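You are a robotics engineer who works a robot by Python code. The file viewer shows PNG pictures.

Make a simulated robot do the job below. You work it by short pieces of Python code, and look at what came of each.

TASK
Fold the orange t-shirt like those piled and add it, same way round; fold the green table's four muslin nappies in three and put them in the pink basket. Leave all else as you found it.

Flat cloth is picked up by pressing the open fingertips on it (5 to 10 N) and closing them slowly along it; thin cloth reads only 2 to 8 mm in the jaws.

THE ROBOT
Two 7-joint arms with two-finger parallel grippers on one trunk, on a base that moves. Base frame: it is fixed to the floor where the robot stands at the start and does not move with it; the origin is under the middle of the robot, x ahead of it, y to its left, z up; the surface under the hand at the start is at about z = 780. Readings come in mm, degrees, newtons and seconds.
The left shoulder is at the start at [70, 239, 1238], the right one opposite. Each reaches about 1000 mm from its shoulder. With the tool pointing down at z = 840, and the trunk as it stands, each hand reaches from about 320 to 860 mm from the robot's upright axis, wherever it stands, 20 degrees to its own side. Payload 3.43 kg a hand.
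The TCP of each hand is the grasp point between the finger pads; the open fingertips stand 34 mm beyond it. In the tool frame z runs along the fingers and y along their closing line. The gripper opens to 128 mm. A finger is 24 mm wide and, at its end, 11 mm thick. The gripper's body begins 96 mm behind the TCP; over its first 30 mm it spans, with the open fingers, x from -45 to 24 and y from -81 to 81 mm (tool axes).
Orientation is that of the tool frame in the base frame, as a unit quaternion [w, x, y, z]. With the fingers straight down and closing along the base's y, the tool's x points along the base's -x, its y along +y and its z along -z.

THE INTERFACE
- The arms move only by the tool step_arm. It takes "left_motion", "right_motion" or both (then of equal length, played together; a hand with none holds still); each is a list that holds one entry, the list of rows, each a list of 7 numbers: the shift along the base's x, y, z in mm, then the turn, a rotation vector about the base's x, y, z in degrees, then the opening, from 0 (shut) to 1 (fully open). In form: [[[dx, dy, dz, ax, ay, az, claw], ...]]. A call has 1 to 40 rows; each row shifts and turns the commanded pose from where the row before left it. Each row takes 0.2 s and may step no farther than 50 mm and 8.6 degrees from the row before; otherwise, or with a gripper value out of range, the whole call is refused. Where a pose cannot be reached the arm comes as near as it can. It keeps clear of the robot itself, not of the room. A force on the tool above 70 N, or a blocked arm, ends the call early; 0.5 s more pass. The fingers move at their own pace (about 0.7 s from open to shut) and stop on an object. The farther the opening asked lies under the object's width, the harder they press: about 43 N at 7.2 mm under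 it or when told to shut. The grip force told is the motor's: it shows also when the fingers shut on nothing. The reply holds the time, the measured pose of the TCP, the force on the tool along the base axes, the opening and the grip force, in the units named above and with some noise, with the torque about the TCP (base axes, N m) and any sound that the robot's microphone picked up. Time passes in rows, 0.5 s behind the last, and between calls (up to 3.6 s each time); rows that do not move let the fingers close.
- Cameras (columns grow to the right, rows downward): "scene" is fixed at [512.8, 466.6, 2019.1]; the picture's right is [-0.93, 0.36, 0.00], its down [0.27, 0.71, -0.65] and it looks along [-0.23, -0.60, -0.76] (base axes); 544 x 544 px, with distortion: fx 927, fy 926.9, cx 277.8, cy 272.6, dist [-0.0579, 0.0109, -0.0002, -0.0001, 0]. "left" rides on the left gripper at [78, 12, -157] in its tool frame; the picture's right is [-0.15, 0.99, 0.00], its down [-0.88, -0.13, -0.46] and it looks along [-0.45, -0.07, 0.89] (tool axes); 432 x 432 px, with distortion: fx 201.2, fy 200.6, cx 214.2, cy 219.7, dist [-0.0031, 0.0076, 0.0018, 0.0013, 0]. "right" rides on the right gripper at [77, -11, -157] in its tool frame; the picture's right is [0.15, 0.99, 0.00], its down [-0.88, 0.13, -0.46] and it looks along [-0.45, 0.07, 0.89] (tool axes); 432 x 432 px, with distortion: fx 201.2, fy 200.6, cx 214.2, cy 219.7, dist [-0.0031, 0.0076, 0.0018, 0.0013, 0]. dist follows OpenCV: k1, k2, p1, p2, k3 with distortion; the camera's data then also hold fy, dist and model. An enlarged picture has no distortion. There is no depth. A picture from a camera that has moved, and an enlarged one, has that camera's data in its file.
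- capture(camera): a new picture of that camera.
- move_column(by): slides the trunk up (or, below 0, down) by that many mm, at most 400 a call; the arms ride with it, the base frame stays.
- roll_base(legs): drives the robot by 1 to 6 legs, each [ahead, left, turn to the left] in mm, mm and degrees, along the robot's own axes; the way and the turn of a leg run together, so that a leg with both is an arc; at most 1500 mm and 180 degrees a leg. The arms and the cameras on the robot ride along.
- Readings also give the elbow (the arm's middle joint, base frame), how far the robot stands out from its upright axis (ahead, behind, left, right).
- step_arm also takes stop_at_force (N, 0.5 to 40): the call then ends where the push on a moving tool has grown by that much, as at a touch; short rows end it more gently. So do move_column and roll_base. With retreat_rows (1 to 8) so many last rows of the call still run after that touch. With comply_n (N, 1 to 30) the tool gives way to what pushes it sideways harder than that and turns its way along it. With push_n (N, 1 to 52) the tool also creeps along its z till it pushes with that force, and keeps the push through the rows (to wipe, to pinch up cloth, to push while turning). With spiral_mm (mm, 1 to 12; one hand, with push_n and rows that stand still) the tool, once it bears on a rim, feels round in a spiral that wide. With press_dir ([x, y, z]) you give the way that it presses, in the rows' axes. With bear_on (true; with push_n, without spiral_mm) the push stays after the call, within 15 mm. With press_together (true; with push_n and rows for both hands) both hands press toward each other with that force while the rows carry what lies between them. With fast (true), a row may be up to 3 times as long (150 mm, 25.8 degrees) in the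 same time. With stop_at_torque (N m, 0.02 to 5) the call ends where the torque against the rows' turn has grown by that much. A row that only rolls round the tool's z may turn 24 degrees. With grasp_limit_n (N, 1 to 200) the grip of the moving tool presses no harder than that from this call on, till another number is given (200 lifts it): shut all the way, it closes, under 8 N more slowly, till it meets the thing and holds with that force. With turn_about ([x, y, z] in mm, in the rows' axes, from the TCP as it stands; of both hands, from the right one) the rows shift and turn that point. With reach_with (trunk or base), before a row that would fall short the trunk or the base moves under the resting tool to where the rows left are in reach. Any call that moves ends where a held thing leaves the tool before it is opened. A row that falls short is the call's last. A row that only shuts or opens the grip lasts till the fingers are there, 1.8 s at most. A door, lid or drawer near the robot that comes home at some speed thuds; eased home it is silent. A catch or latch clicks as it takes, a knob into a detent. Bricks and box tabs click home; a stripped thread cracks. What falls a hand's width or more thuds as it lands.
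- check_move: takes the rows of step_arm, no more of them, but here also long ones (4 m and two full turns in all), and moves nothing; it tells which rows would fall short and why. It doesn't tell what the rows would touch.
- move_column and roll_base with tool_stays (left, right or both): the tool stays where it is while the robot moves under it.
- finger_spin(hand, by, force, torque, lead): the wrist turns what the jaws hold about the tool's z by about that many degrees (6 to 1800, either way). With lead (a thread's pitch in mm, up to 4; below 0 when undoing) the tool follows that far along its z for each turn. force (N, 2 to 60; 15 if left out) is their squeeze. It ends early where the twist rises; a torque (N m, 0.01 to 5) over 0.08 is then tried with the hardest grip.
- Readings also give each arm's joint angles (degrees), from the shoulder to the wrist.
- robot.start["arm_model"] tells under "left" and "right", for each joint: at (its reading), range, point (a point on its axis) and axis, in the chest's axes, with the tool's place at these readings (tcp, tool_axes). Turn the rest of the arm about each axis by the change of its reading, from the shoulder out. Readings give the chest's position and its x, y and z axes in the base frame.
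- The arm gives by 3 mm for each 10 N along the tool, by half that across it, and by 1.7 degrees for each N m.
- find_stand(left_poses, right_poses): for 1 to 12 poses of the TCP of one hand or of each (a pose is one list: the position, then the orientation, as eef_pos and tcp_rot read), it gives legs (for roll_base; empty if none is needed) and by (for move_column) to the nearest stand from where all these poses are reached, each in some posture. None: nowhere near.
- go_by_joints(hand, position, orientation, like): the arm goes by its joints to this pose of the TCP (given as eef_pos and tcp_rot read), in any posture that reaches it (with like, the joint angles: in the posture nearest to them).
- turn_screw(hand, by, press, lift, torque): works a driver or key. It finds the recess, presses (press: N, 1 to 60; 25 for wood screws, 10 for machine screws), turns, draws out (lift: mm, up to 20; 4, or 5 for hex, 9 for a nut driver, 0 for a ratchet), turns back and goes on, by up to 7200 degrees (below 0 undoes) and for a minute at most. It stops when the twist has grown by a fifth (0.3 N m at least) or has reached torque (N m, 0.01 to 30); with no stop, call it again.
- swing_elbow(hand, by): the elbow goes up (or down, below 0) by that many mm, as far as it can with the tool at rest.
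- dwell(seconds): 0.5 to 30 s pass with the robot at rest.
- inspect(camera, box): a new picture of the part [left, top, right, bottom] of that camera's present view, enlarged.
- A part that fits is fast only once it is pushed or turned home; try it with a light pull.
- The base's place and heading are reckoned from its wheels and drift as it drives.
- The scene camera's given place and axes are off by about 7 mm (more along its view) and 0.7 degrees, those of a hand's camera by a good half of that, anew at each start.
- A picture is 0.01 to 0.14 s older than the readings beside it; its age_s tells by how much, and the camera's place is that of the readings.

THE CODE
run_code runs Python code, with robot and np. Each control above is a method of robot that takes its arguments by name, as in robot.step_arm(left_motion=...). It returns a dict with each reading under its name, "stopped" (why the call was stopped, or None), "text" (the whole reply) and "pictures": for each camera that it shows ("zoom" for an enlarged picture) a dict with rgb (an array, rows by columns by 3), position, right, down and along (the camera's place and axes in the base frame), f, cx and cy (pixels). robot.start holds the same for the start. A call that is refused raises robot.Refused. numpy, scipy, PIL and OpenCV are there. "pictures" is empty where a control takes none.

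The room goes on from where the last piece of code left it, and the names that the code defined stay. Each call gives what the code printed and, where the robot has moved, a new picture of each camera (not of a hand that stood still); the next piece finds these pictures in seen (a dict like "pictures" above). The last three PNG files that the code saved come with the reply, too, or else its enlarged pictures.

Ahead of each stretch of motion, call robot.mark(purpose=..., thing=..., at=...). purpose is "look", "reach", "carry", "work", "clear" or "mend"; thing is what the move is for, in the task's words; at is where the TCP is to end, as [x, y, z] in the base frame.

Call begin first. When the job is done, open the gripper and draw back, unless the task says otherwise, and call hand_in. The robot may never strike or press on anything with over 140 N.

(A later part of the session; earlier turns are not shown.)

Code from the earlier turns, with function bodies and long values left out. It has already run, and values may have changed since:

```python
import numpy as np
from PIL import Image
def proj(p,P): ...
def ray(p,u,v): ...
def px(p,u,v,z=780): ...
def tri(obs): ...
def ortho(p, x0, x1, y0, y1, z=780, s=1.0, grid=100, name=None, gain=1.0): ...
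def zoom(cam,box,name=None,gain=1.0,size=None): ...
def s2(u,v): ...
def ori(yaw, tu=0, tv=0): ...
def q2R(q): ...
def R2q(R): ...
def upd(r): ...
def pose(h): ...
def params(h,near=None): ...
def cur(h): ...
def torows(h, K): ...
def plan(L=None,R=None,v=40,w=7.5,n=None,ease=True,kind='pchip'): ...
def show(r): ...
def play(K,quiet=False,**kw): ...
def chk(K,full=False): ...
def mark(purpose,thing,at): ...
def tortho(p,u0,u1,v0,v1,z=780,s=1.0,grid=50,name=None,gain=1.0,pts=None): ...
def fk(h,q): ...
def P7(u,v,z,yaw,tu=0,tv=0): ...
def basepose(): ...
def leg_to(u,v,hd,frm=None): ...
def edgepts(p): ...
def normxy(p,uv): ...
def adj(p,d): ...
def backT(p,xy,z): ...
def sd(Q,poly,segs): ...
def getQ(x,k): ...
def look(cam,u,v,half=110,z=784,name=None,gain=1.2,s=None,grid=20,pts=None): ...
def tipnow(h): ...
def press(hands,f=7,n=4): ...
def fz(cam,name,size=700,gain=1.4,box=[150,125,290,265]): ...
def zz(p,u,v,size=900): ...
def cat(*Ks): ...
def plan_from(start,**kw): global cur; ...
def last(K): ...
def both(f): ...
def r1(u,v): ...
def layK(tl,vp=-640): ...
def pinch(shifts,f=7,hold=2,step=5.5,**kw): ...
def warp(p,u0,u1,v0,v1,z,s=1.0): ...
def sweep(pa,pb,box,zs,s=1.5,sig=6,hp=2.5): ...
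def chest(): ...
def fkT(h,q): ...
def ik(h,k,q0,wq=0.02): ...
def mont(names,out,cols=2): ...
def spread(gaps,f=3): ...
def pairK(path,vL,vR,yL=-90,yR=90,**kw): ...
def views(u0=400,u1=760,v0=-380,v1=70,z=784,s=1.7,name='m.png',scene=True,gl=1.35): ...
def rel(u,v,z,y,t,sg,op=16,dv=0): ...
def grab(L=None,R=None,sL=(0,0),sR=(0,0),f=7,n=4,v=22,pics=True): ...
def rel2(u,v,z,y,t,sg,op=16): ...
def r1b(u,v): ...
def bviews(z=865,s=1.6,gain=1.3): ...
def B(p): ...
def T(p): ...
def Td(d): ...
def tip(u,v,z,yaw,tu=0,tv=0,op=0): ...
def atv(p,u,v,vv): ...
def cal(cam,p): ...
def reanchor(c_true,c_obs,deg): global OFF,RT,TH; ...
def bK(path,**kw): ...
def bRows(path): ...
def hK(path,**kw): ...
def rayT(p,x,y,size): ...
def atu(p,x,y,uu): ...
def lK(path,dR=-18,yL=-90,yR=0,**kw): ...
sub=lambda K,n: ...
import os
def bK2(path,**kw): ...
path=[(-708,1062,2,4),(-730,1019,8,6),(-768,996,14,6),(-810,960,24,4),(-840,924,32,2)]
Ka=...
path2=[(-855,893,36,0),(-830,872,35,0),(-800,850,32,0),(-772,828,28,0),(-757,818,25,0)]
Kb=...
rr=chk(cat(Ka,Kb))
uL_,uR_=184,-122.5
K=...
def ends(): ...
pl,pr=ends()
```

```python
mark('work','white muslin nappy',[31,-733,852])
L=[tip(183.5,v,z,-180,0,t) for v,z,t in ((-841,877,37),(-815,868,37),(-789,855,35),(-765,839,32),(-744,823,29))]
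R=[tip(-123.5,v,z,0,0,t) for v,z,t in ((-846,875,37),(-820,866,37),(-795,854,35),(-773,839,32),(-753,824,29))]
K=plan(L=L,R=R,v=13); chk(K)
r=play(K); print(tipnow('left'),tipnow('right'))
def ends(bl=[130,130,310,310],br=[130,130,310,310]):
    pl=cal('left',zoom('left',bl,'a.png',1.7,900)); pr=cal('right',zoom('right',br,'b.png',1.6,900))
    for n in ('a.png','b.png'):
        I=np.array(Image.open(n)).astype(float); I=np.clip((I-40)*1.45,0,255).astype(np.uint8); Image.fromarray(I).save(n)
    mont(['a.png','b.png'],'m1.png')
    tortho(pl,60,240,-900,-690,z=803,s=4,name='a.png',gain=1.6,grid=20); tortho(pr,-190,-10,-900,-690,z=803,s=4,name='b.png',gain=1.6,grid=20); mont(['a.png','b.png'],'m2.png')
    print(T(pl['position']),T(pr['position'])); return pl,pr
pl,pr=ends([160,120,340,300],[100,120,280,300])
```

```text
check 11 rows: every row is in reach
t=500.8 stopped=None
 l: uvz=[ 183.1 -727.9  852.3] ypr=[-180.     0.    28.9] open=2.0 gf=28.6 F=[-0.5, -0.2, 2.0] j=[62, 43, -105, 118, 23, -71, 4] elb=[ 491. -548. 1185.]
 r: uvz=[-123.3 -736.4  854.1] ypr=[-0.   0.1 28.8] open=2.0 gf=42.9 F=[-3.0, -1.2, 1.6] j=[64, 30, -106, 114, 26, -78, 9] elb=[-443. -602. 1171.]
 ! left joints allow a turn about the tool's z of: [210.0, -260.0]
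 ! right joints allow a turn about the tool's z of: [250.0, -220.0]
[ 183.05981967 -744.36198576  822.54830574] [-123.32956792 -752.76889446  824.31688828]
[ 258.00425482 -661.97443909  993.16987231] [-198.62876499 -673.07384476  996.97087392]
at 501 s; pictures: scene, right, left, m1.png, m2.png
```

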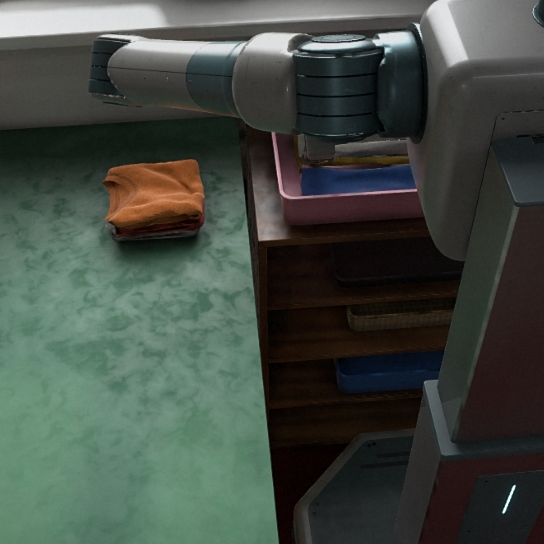

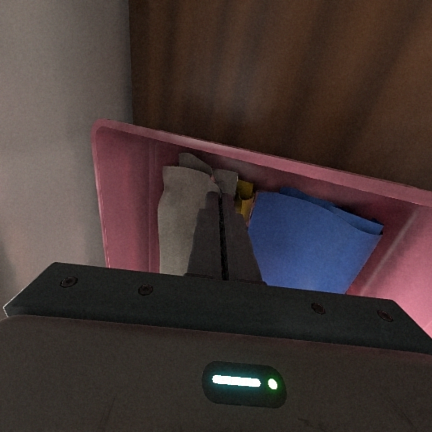

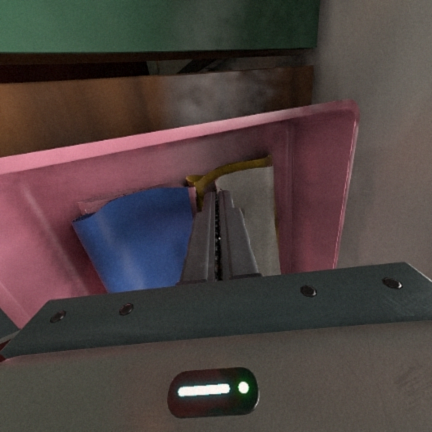

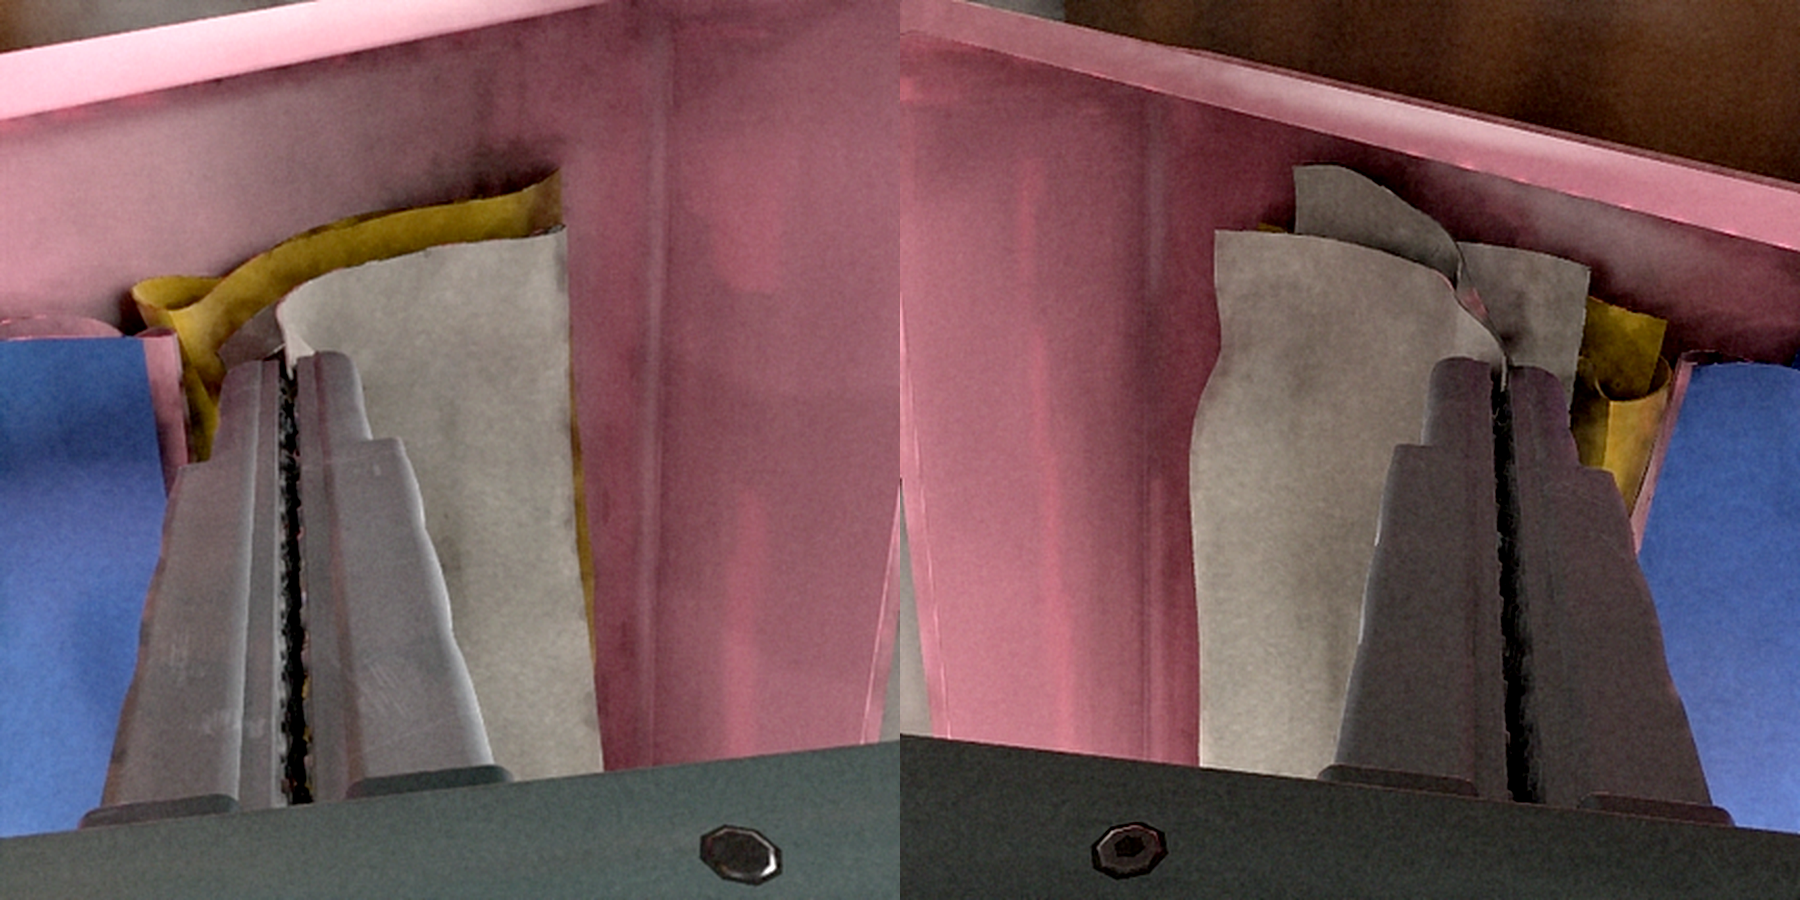

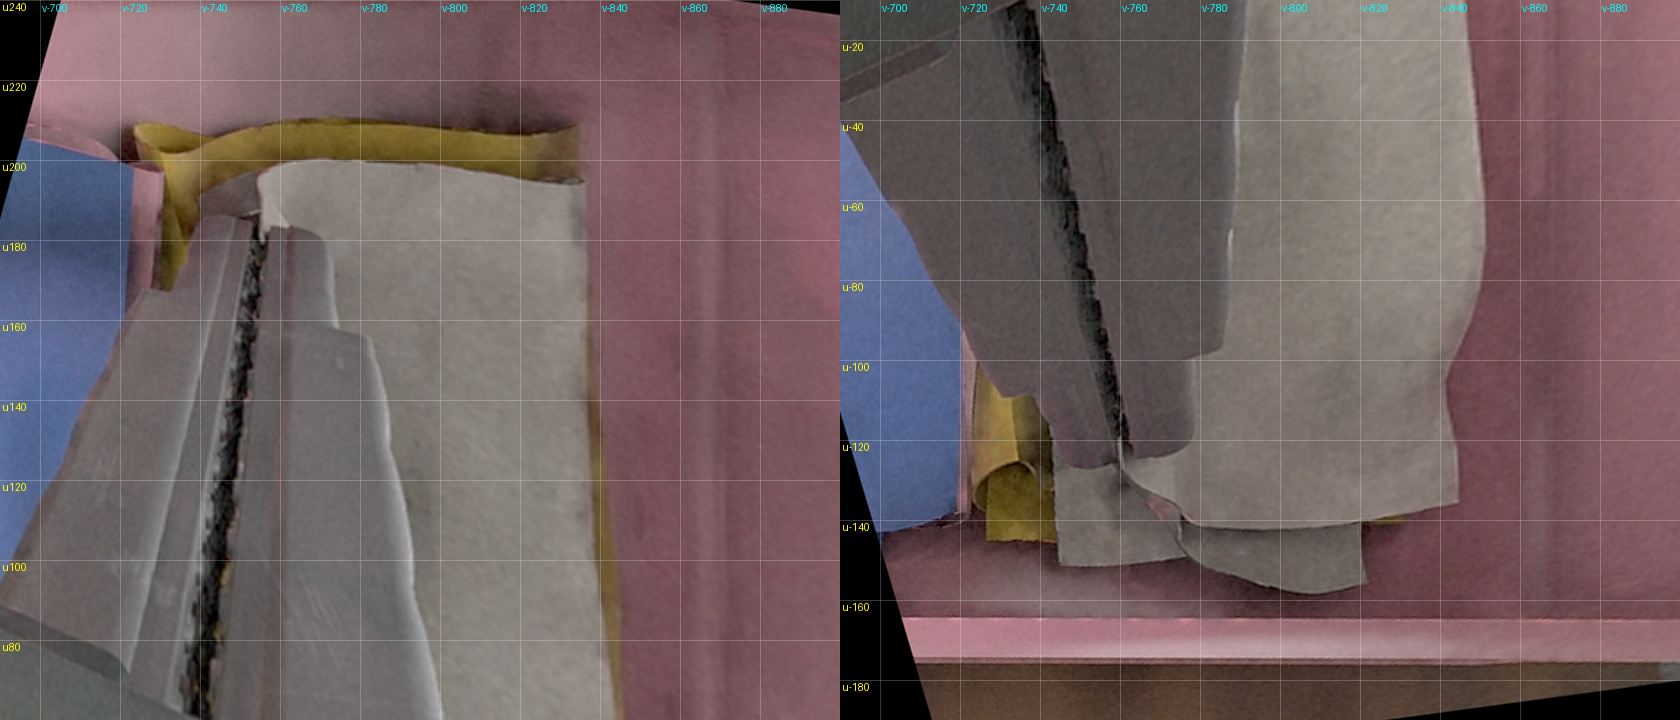

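```python
mark('clear','white muslin nappy',[31,-700,1010])
def relb(u,v,z,y,t,su): 
    return [tip(u+su*1.5,v,z-1,y,0,t,0),tip(u+su*2,v,z-1,y,0,t,0),tip(u+su*2,v,z+1,y,0,t,16),tip(u+su*2,v+1,z+3,y,0,t,16),tip(u+su*2,v+4,z+5,y,0,t,16),tip(u+su*2,v+14,z+12,y,0,t-2,16),tip(u+su*2,v+27,z+28,y,0,t-7,16)]
K1={'left':np.array(relb(183.3,-745,823,-180,29,1)),'right':np.array(relb(-123.4,-753,824,0,29,-1))}
K2=plan_from(last(K1),L=[tip(186,-708,895,-180,0,14,30),tip(188,-712,975,-180,0,5,70)],R=[tip(-126,-712,895,0,0,14,30),tip(-128,-712,975,0,0,5,70)],v=34)
K=cat(K1,K2); chk(K)
r=play(K); print(tipnow('left'),tipnow('right'))
pL=cal('left',zoom('left',[120,100,350,300])); pR=cal('right',zoom('right',[90,100,320,300]))
tortho(pL,-200,270,-910,-580,z=805,s=2.2,name='a.png',gain=1.5,grid=25); tortho(pR,-200,270,-910,-580,z=805,s=2.2,name='b.png',gain=1.5,grid=25); mont(['a.png','b.png'],'m2.png')
zoom('scene',[265,110,415,230],'m1.png',1.5,1100)
```

```text
check 12 rows: every row is in reach
t=503.8 stopped=None
 l: uvz=[ 188.1 -709.  1009.1] ypr=[-180.2   -0.2    5. ] open=70.4 gf=0.2 F=[0.5, -0.2, 0.1] j=[81, 45, -97, 121, 73, -81, -12] elb=[ 504. -578. 1300.]
 r: uvz=[-128.5 -709.1 1008.9] ypr=[-0.  -0.2  4.8] open=70.0 gf=0.0 F=[-0.8, -0.5, 0.1] j=[80, 33, -95, 118, 72, -84, -3] elb=[-462. -632. 1284.]
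 ! left joints allow a turn about the tool's z of: [160.0, -190.0]
 ! right joints allow a turn about the tool's z of: [190.0, -170.0]
[ 188.24374491 -711.89262598  975.22738372] [-128.36098282 -712.01752823  975.02165407]
at 504 s; pictures: scene, right, left, m2.png, m1.png
```

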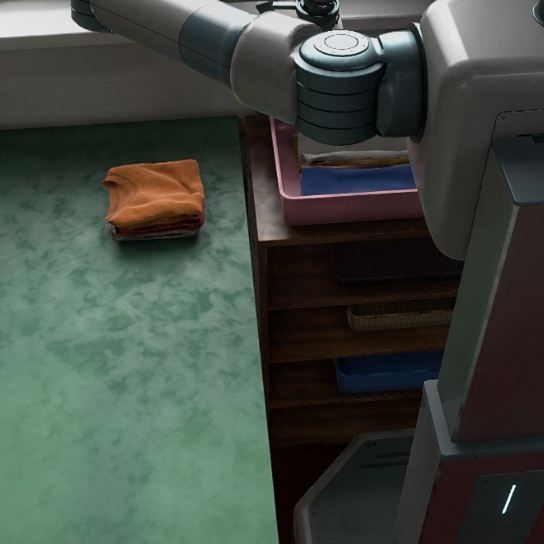

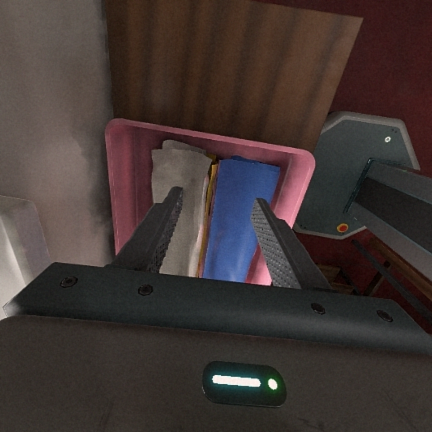

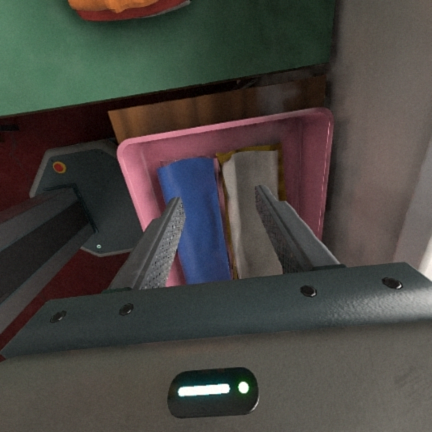

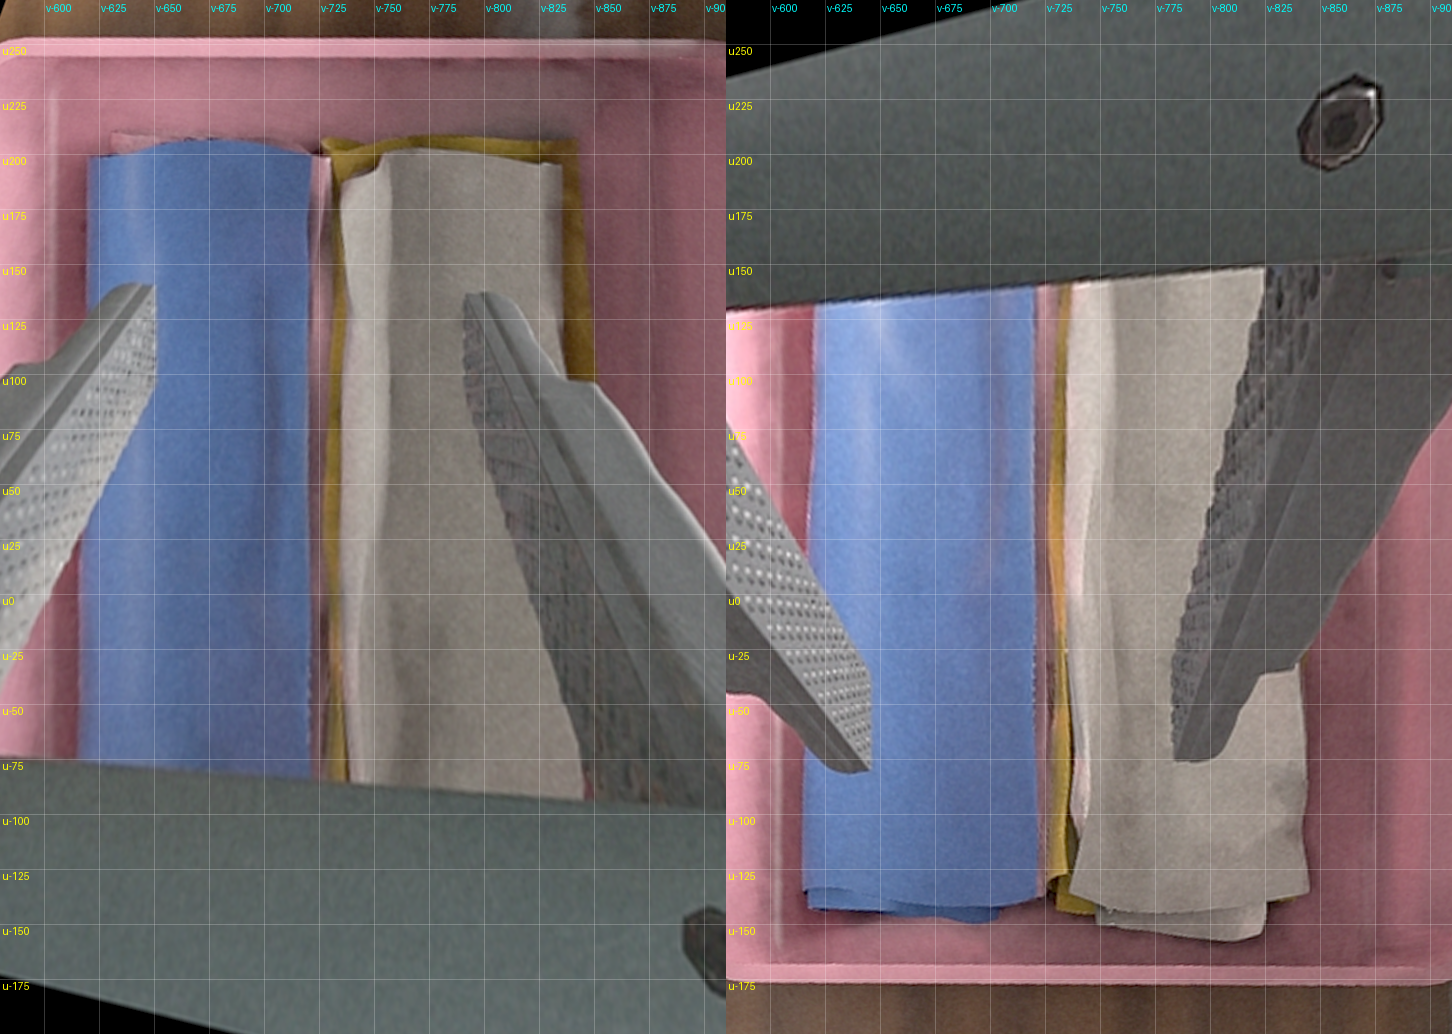

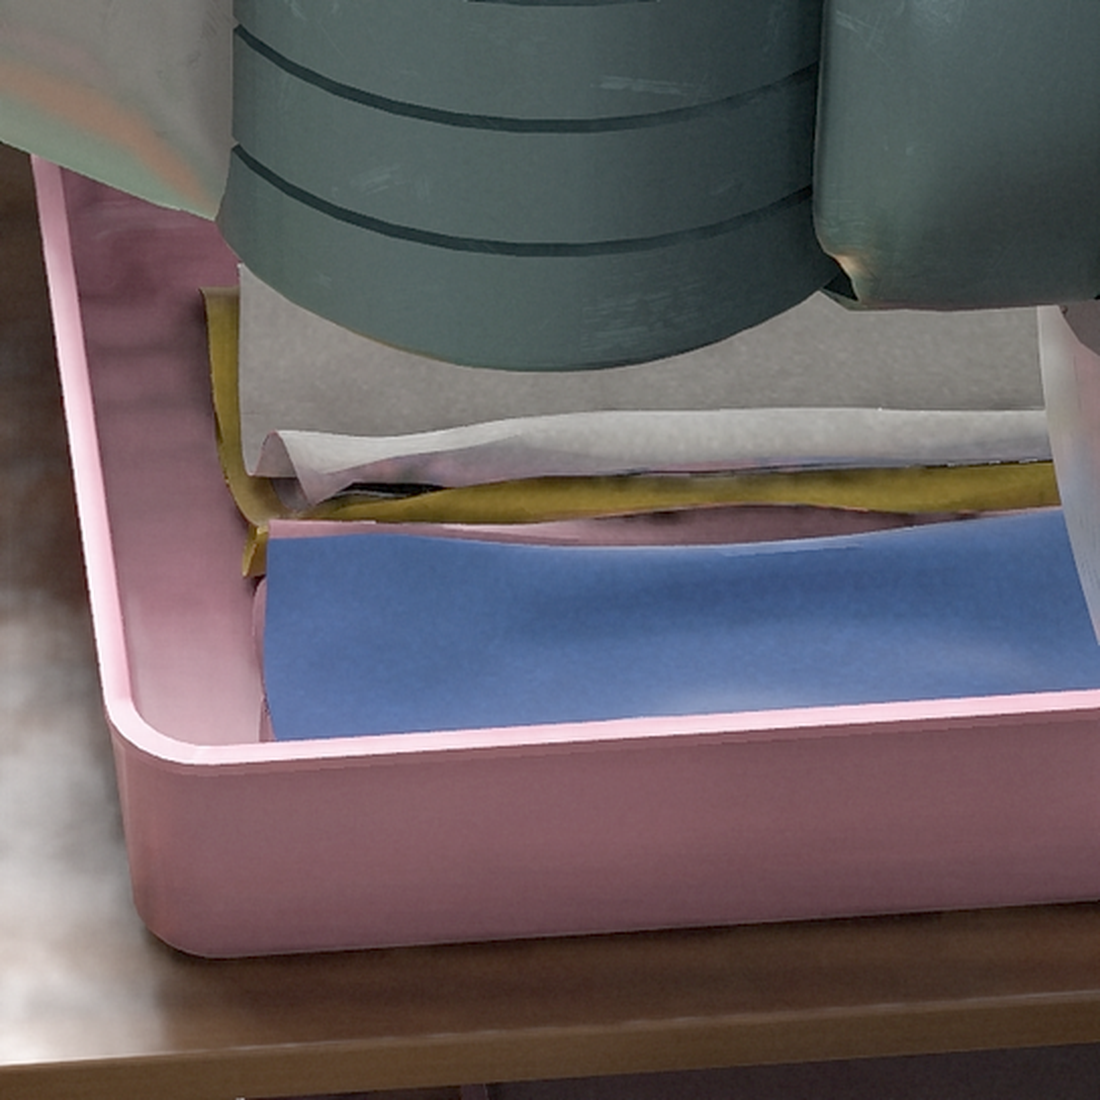

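```python
zoom('left',[205,135,295,225],'a.png',1.6,900); zoom('right',[140,125,230,215],'b.png',1.5,900); mont(['a.png','b.png'],'m1.png')
zoom('scene',[85,135,225,260],'a.png',1.2,900); zoom('scene',[285,135,345,195],'b.png',1.6,800); mont(['a.png','b.png'],'m2.png')
```

```text
at 504 s; pictures: m1.png, m2.png
```

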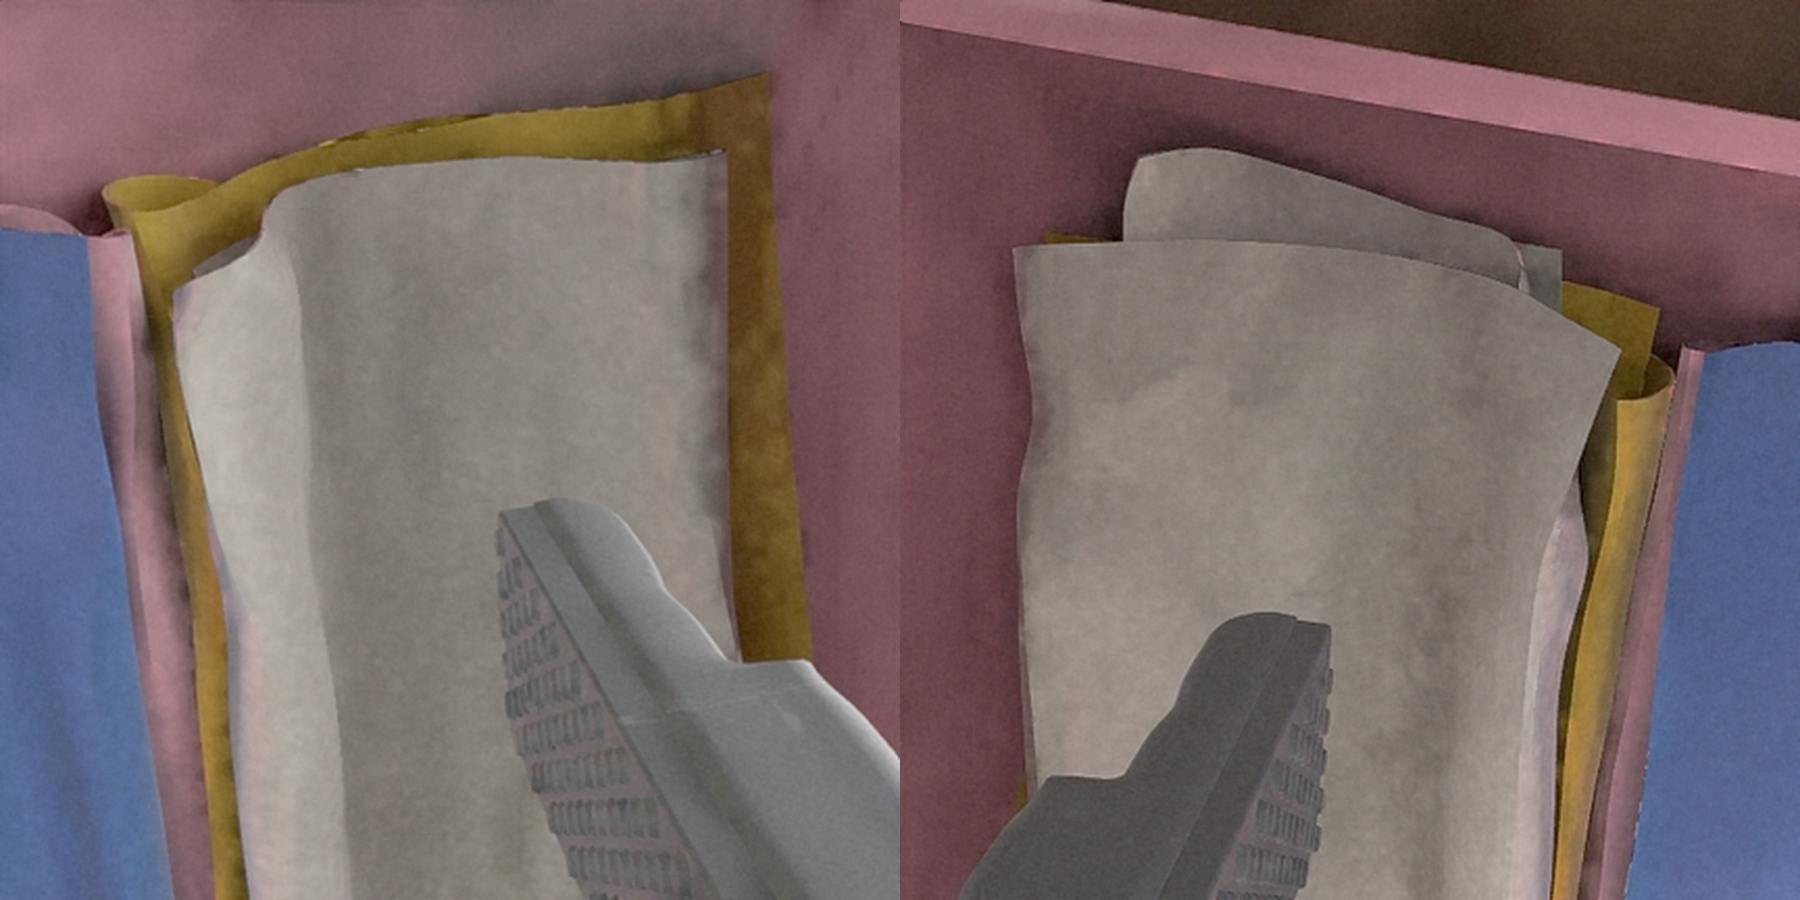

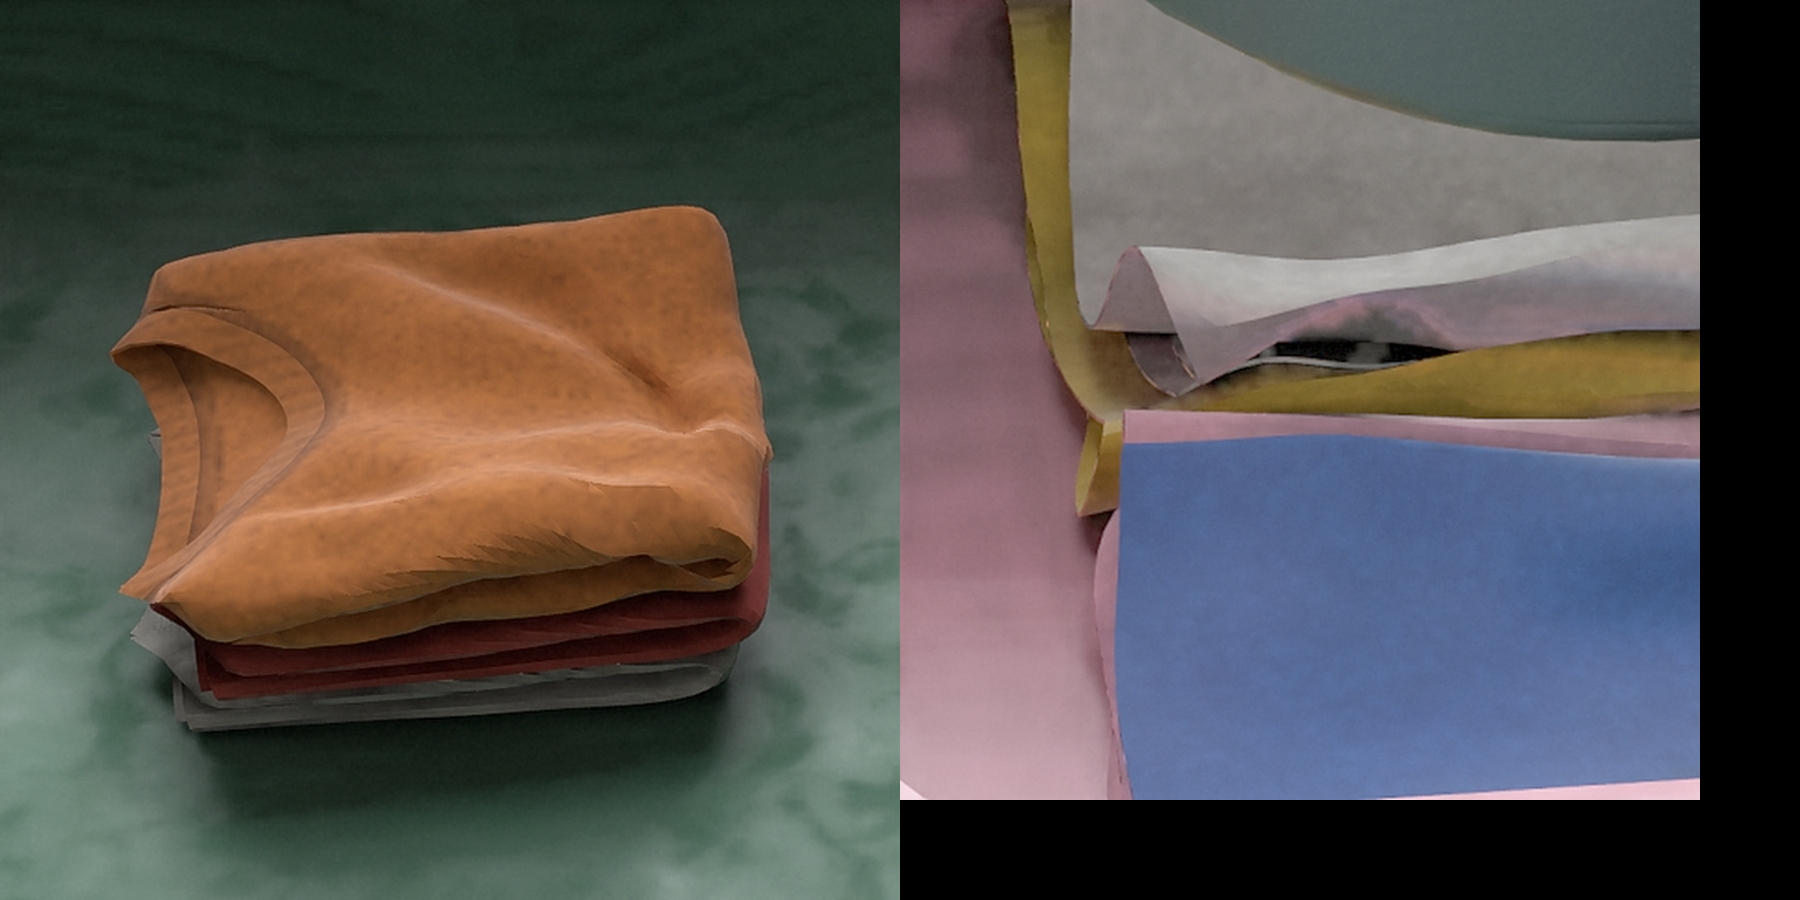

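```python
mark('clear','pink basket',[20,-645,1085])
K=plan(L=[tip(178,-645,1051,-180,0,2,128)],R=[tip(-140,-645,1051,0,0,2,128)],v=30); chk(K)
r=play(K)
pL=cal('left',zoom('left',[150,90,360,300])); pR=cal('right',zoom('right',[80,90,290,300]))
tortho(pL,-200,270,-910,-580,z=805,s=2.2,name='a.png',gain=1.5,grid=25); tortho(pR,-200,270,-910,-580,z=805,s=2.2,name='b.png',gain=1.5,grid=25); mont(['a.png','b.png'],'m2.png')
```

```text
check 4 rows: every row is in reach
t=505.0 stopped=None
 l: uvz=[ 178.2 -644.4 1084.7] ypr=[-180.1   -0.1    2.3] open=127.8 gf=0.0 F=[0.3, -0.4, 0.5] j=[89, 47, -94, 133, 84, -87, -4] elb=[ 510. -576. 1342.]
 r: uvz=[-140.1 -644.6 1084.6] ypr=[-0.   0.2  2.4] open=127.8 gf=0.1 F=[-0.7, -0.9, -0.4] j=[86, 35, -90, 130, 83, -90, 5] elb=[-478. -628. 1325.]
 ! left joints allow a turn about the tool's z of: [160.0, -170.0]
 ! right joints allow a turn about the tool's z of: [170.0, -170.0]
at 505 s; pictures: scene, right, left, m2.png
```

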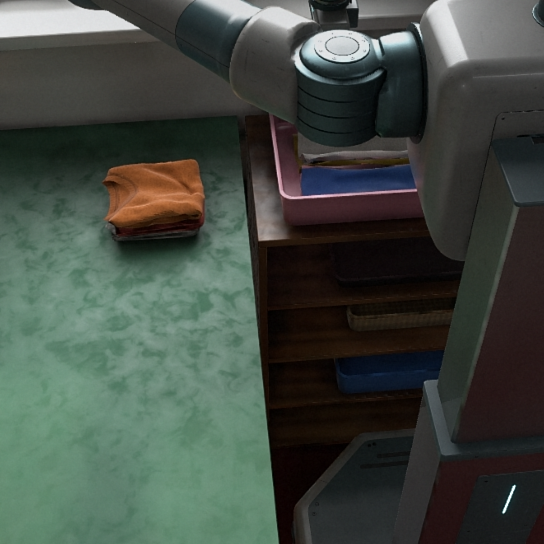

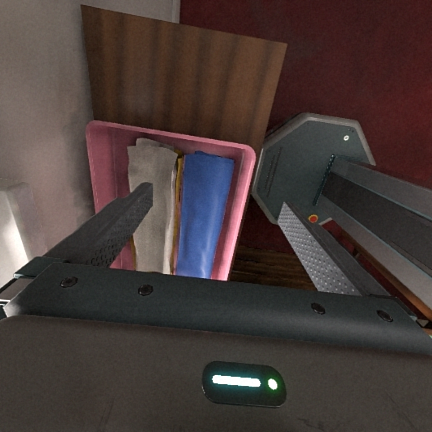

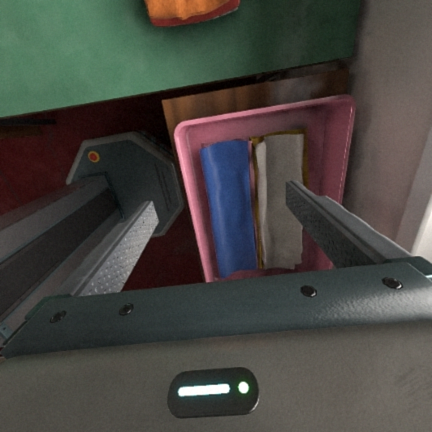

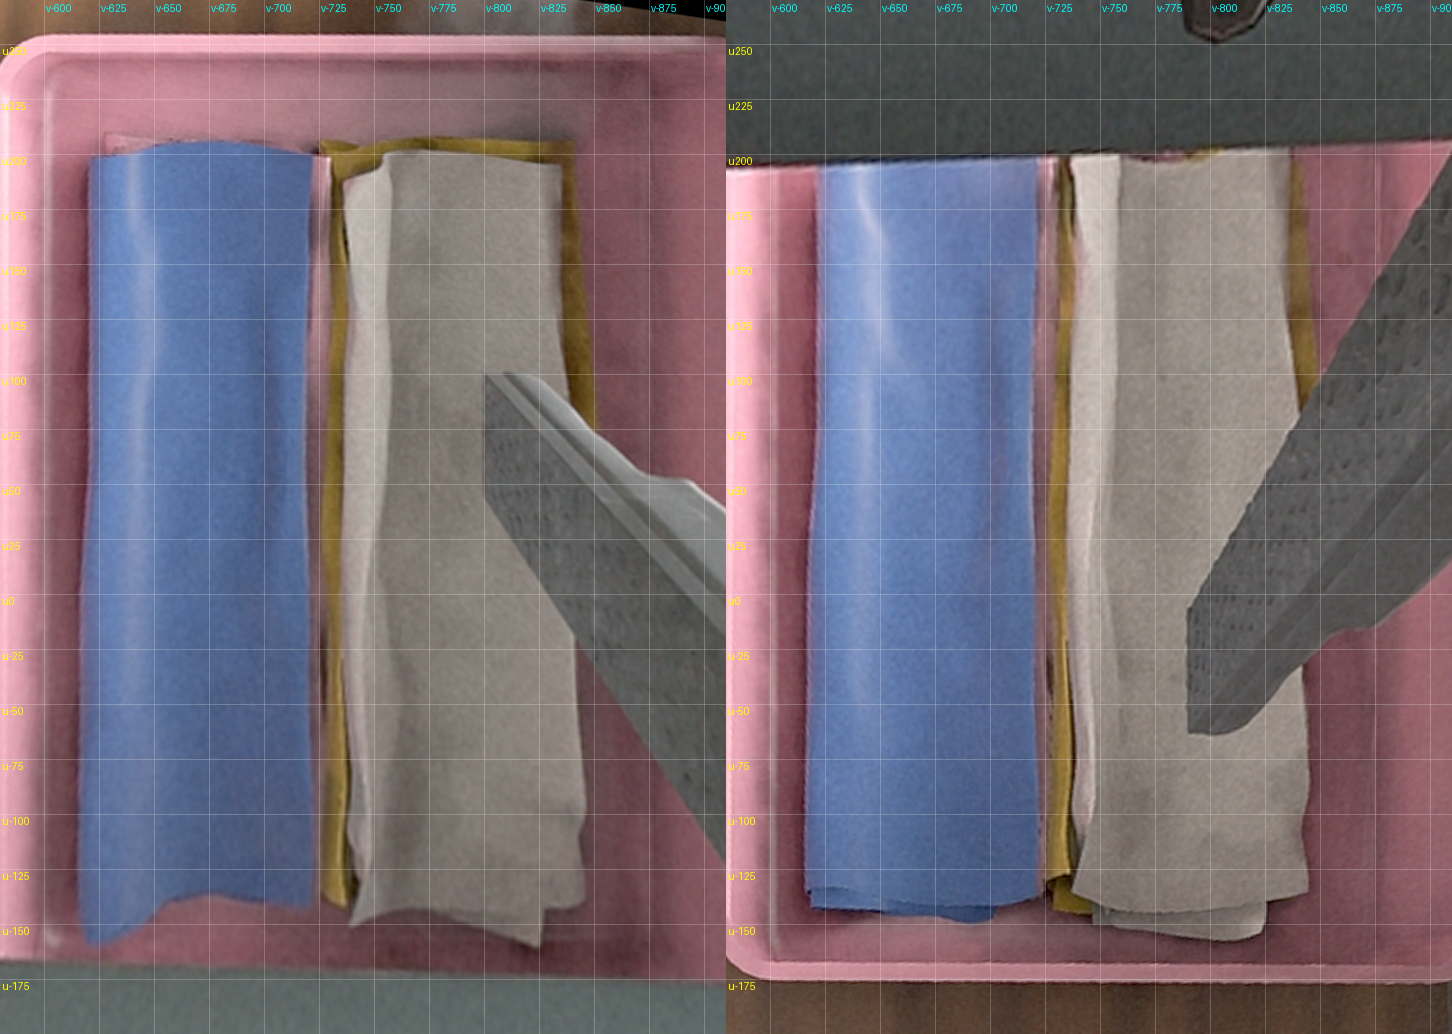

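Request:
hand_in()

```text
Handed in.
```

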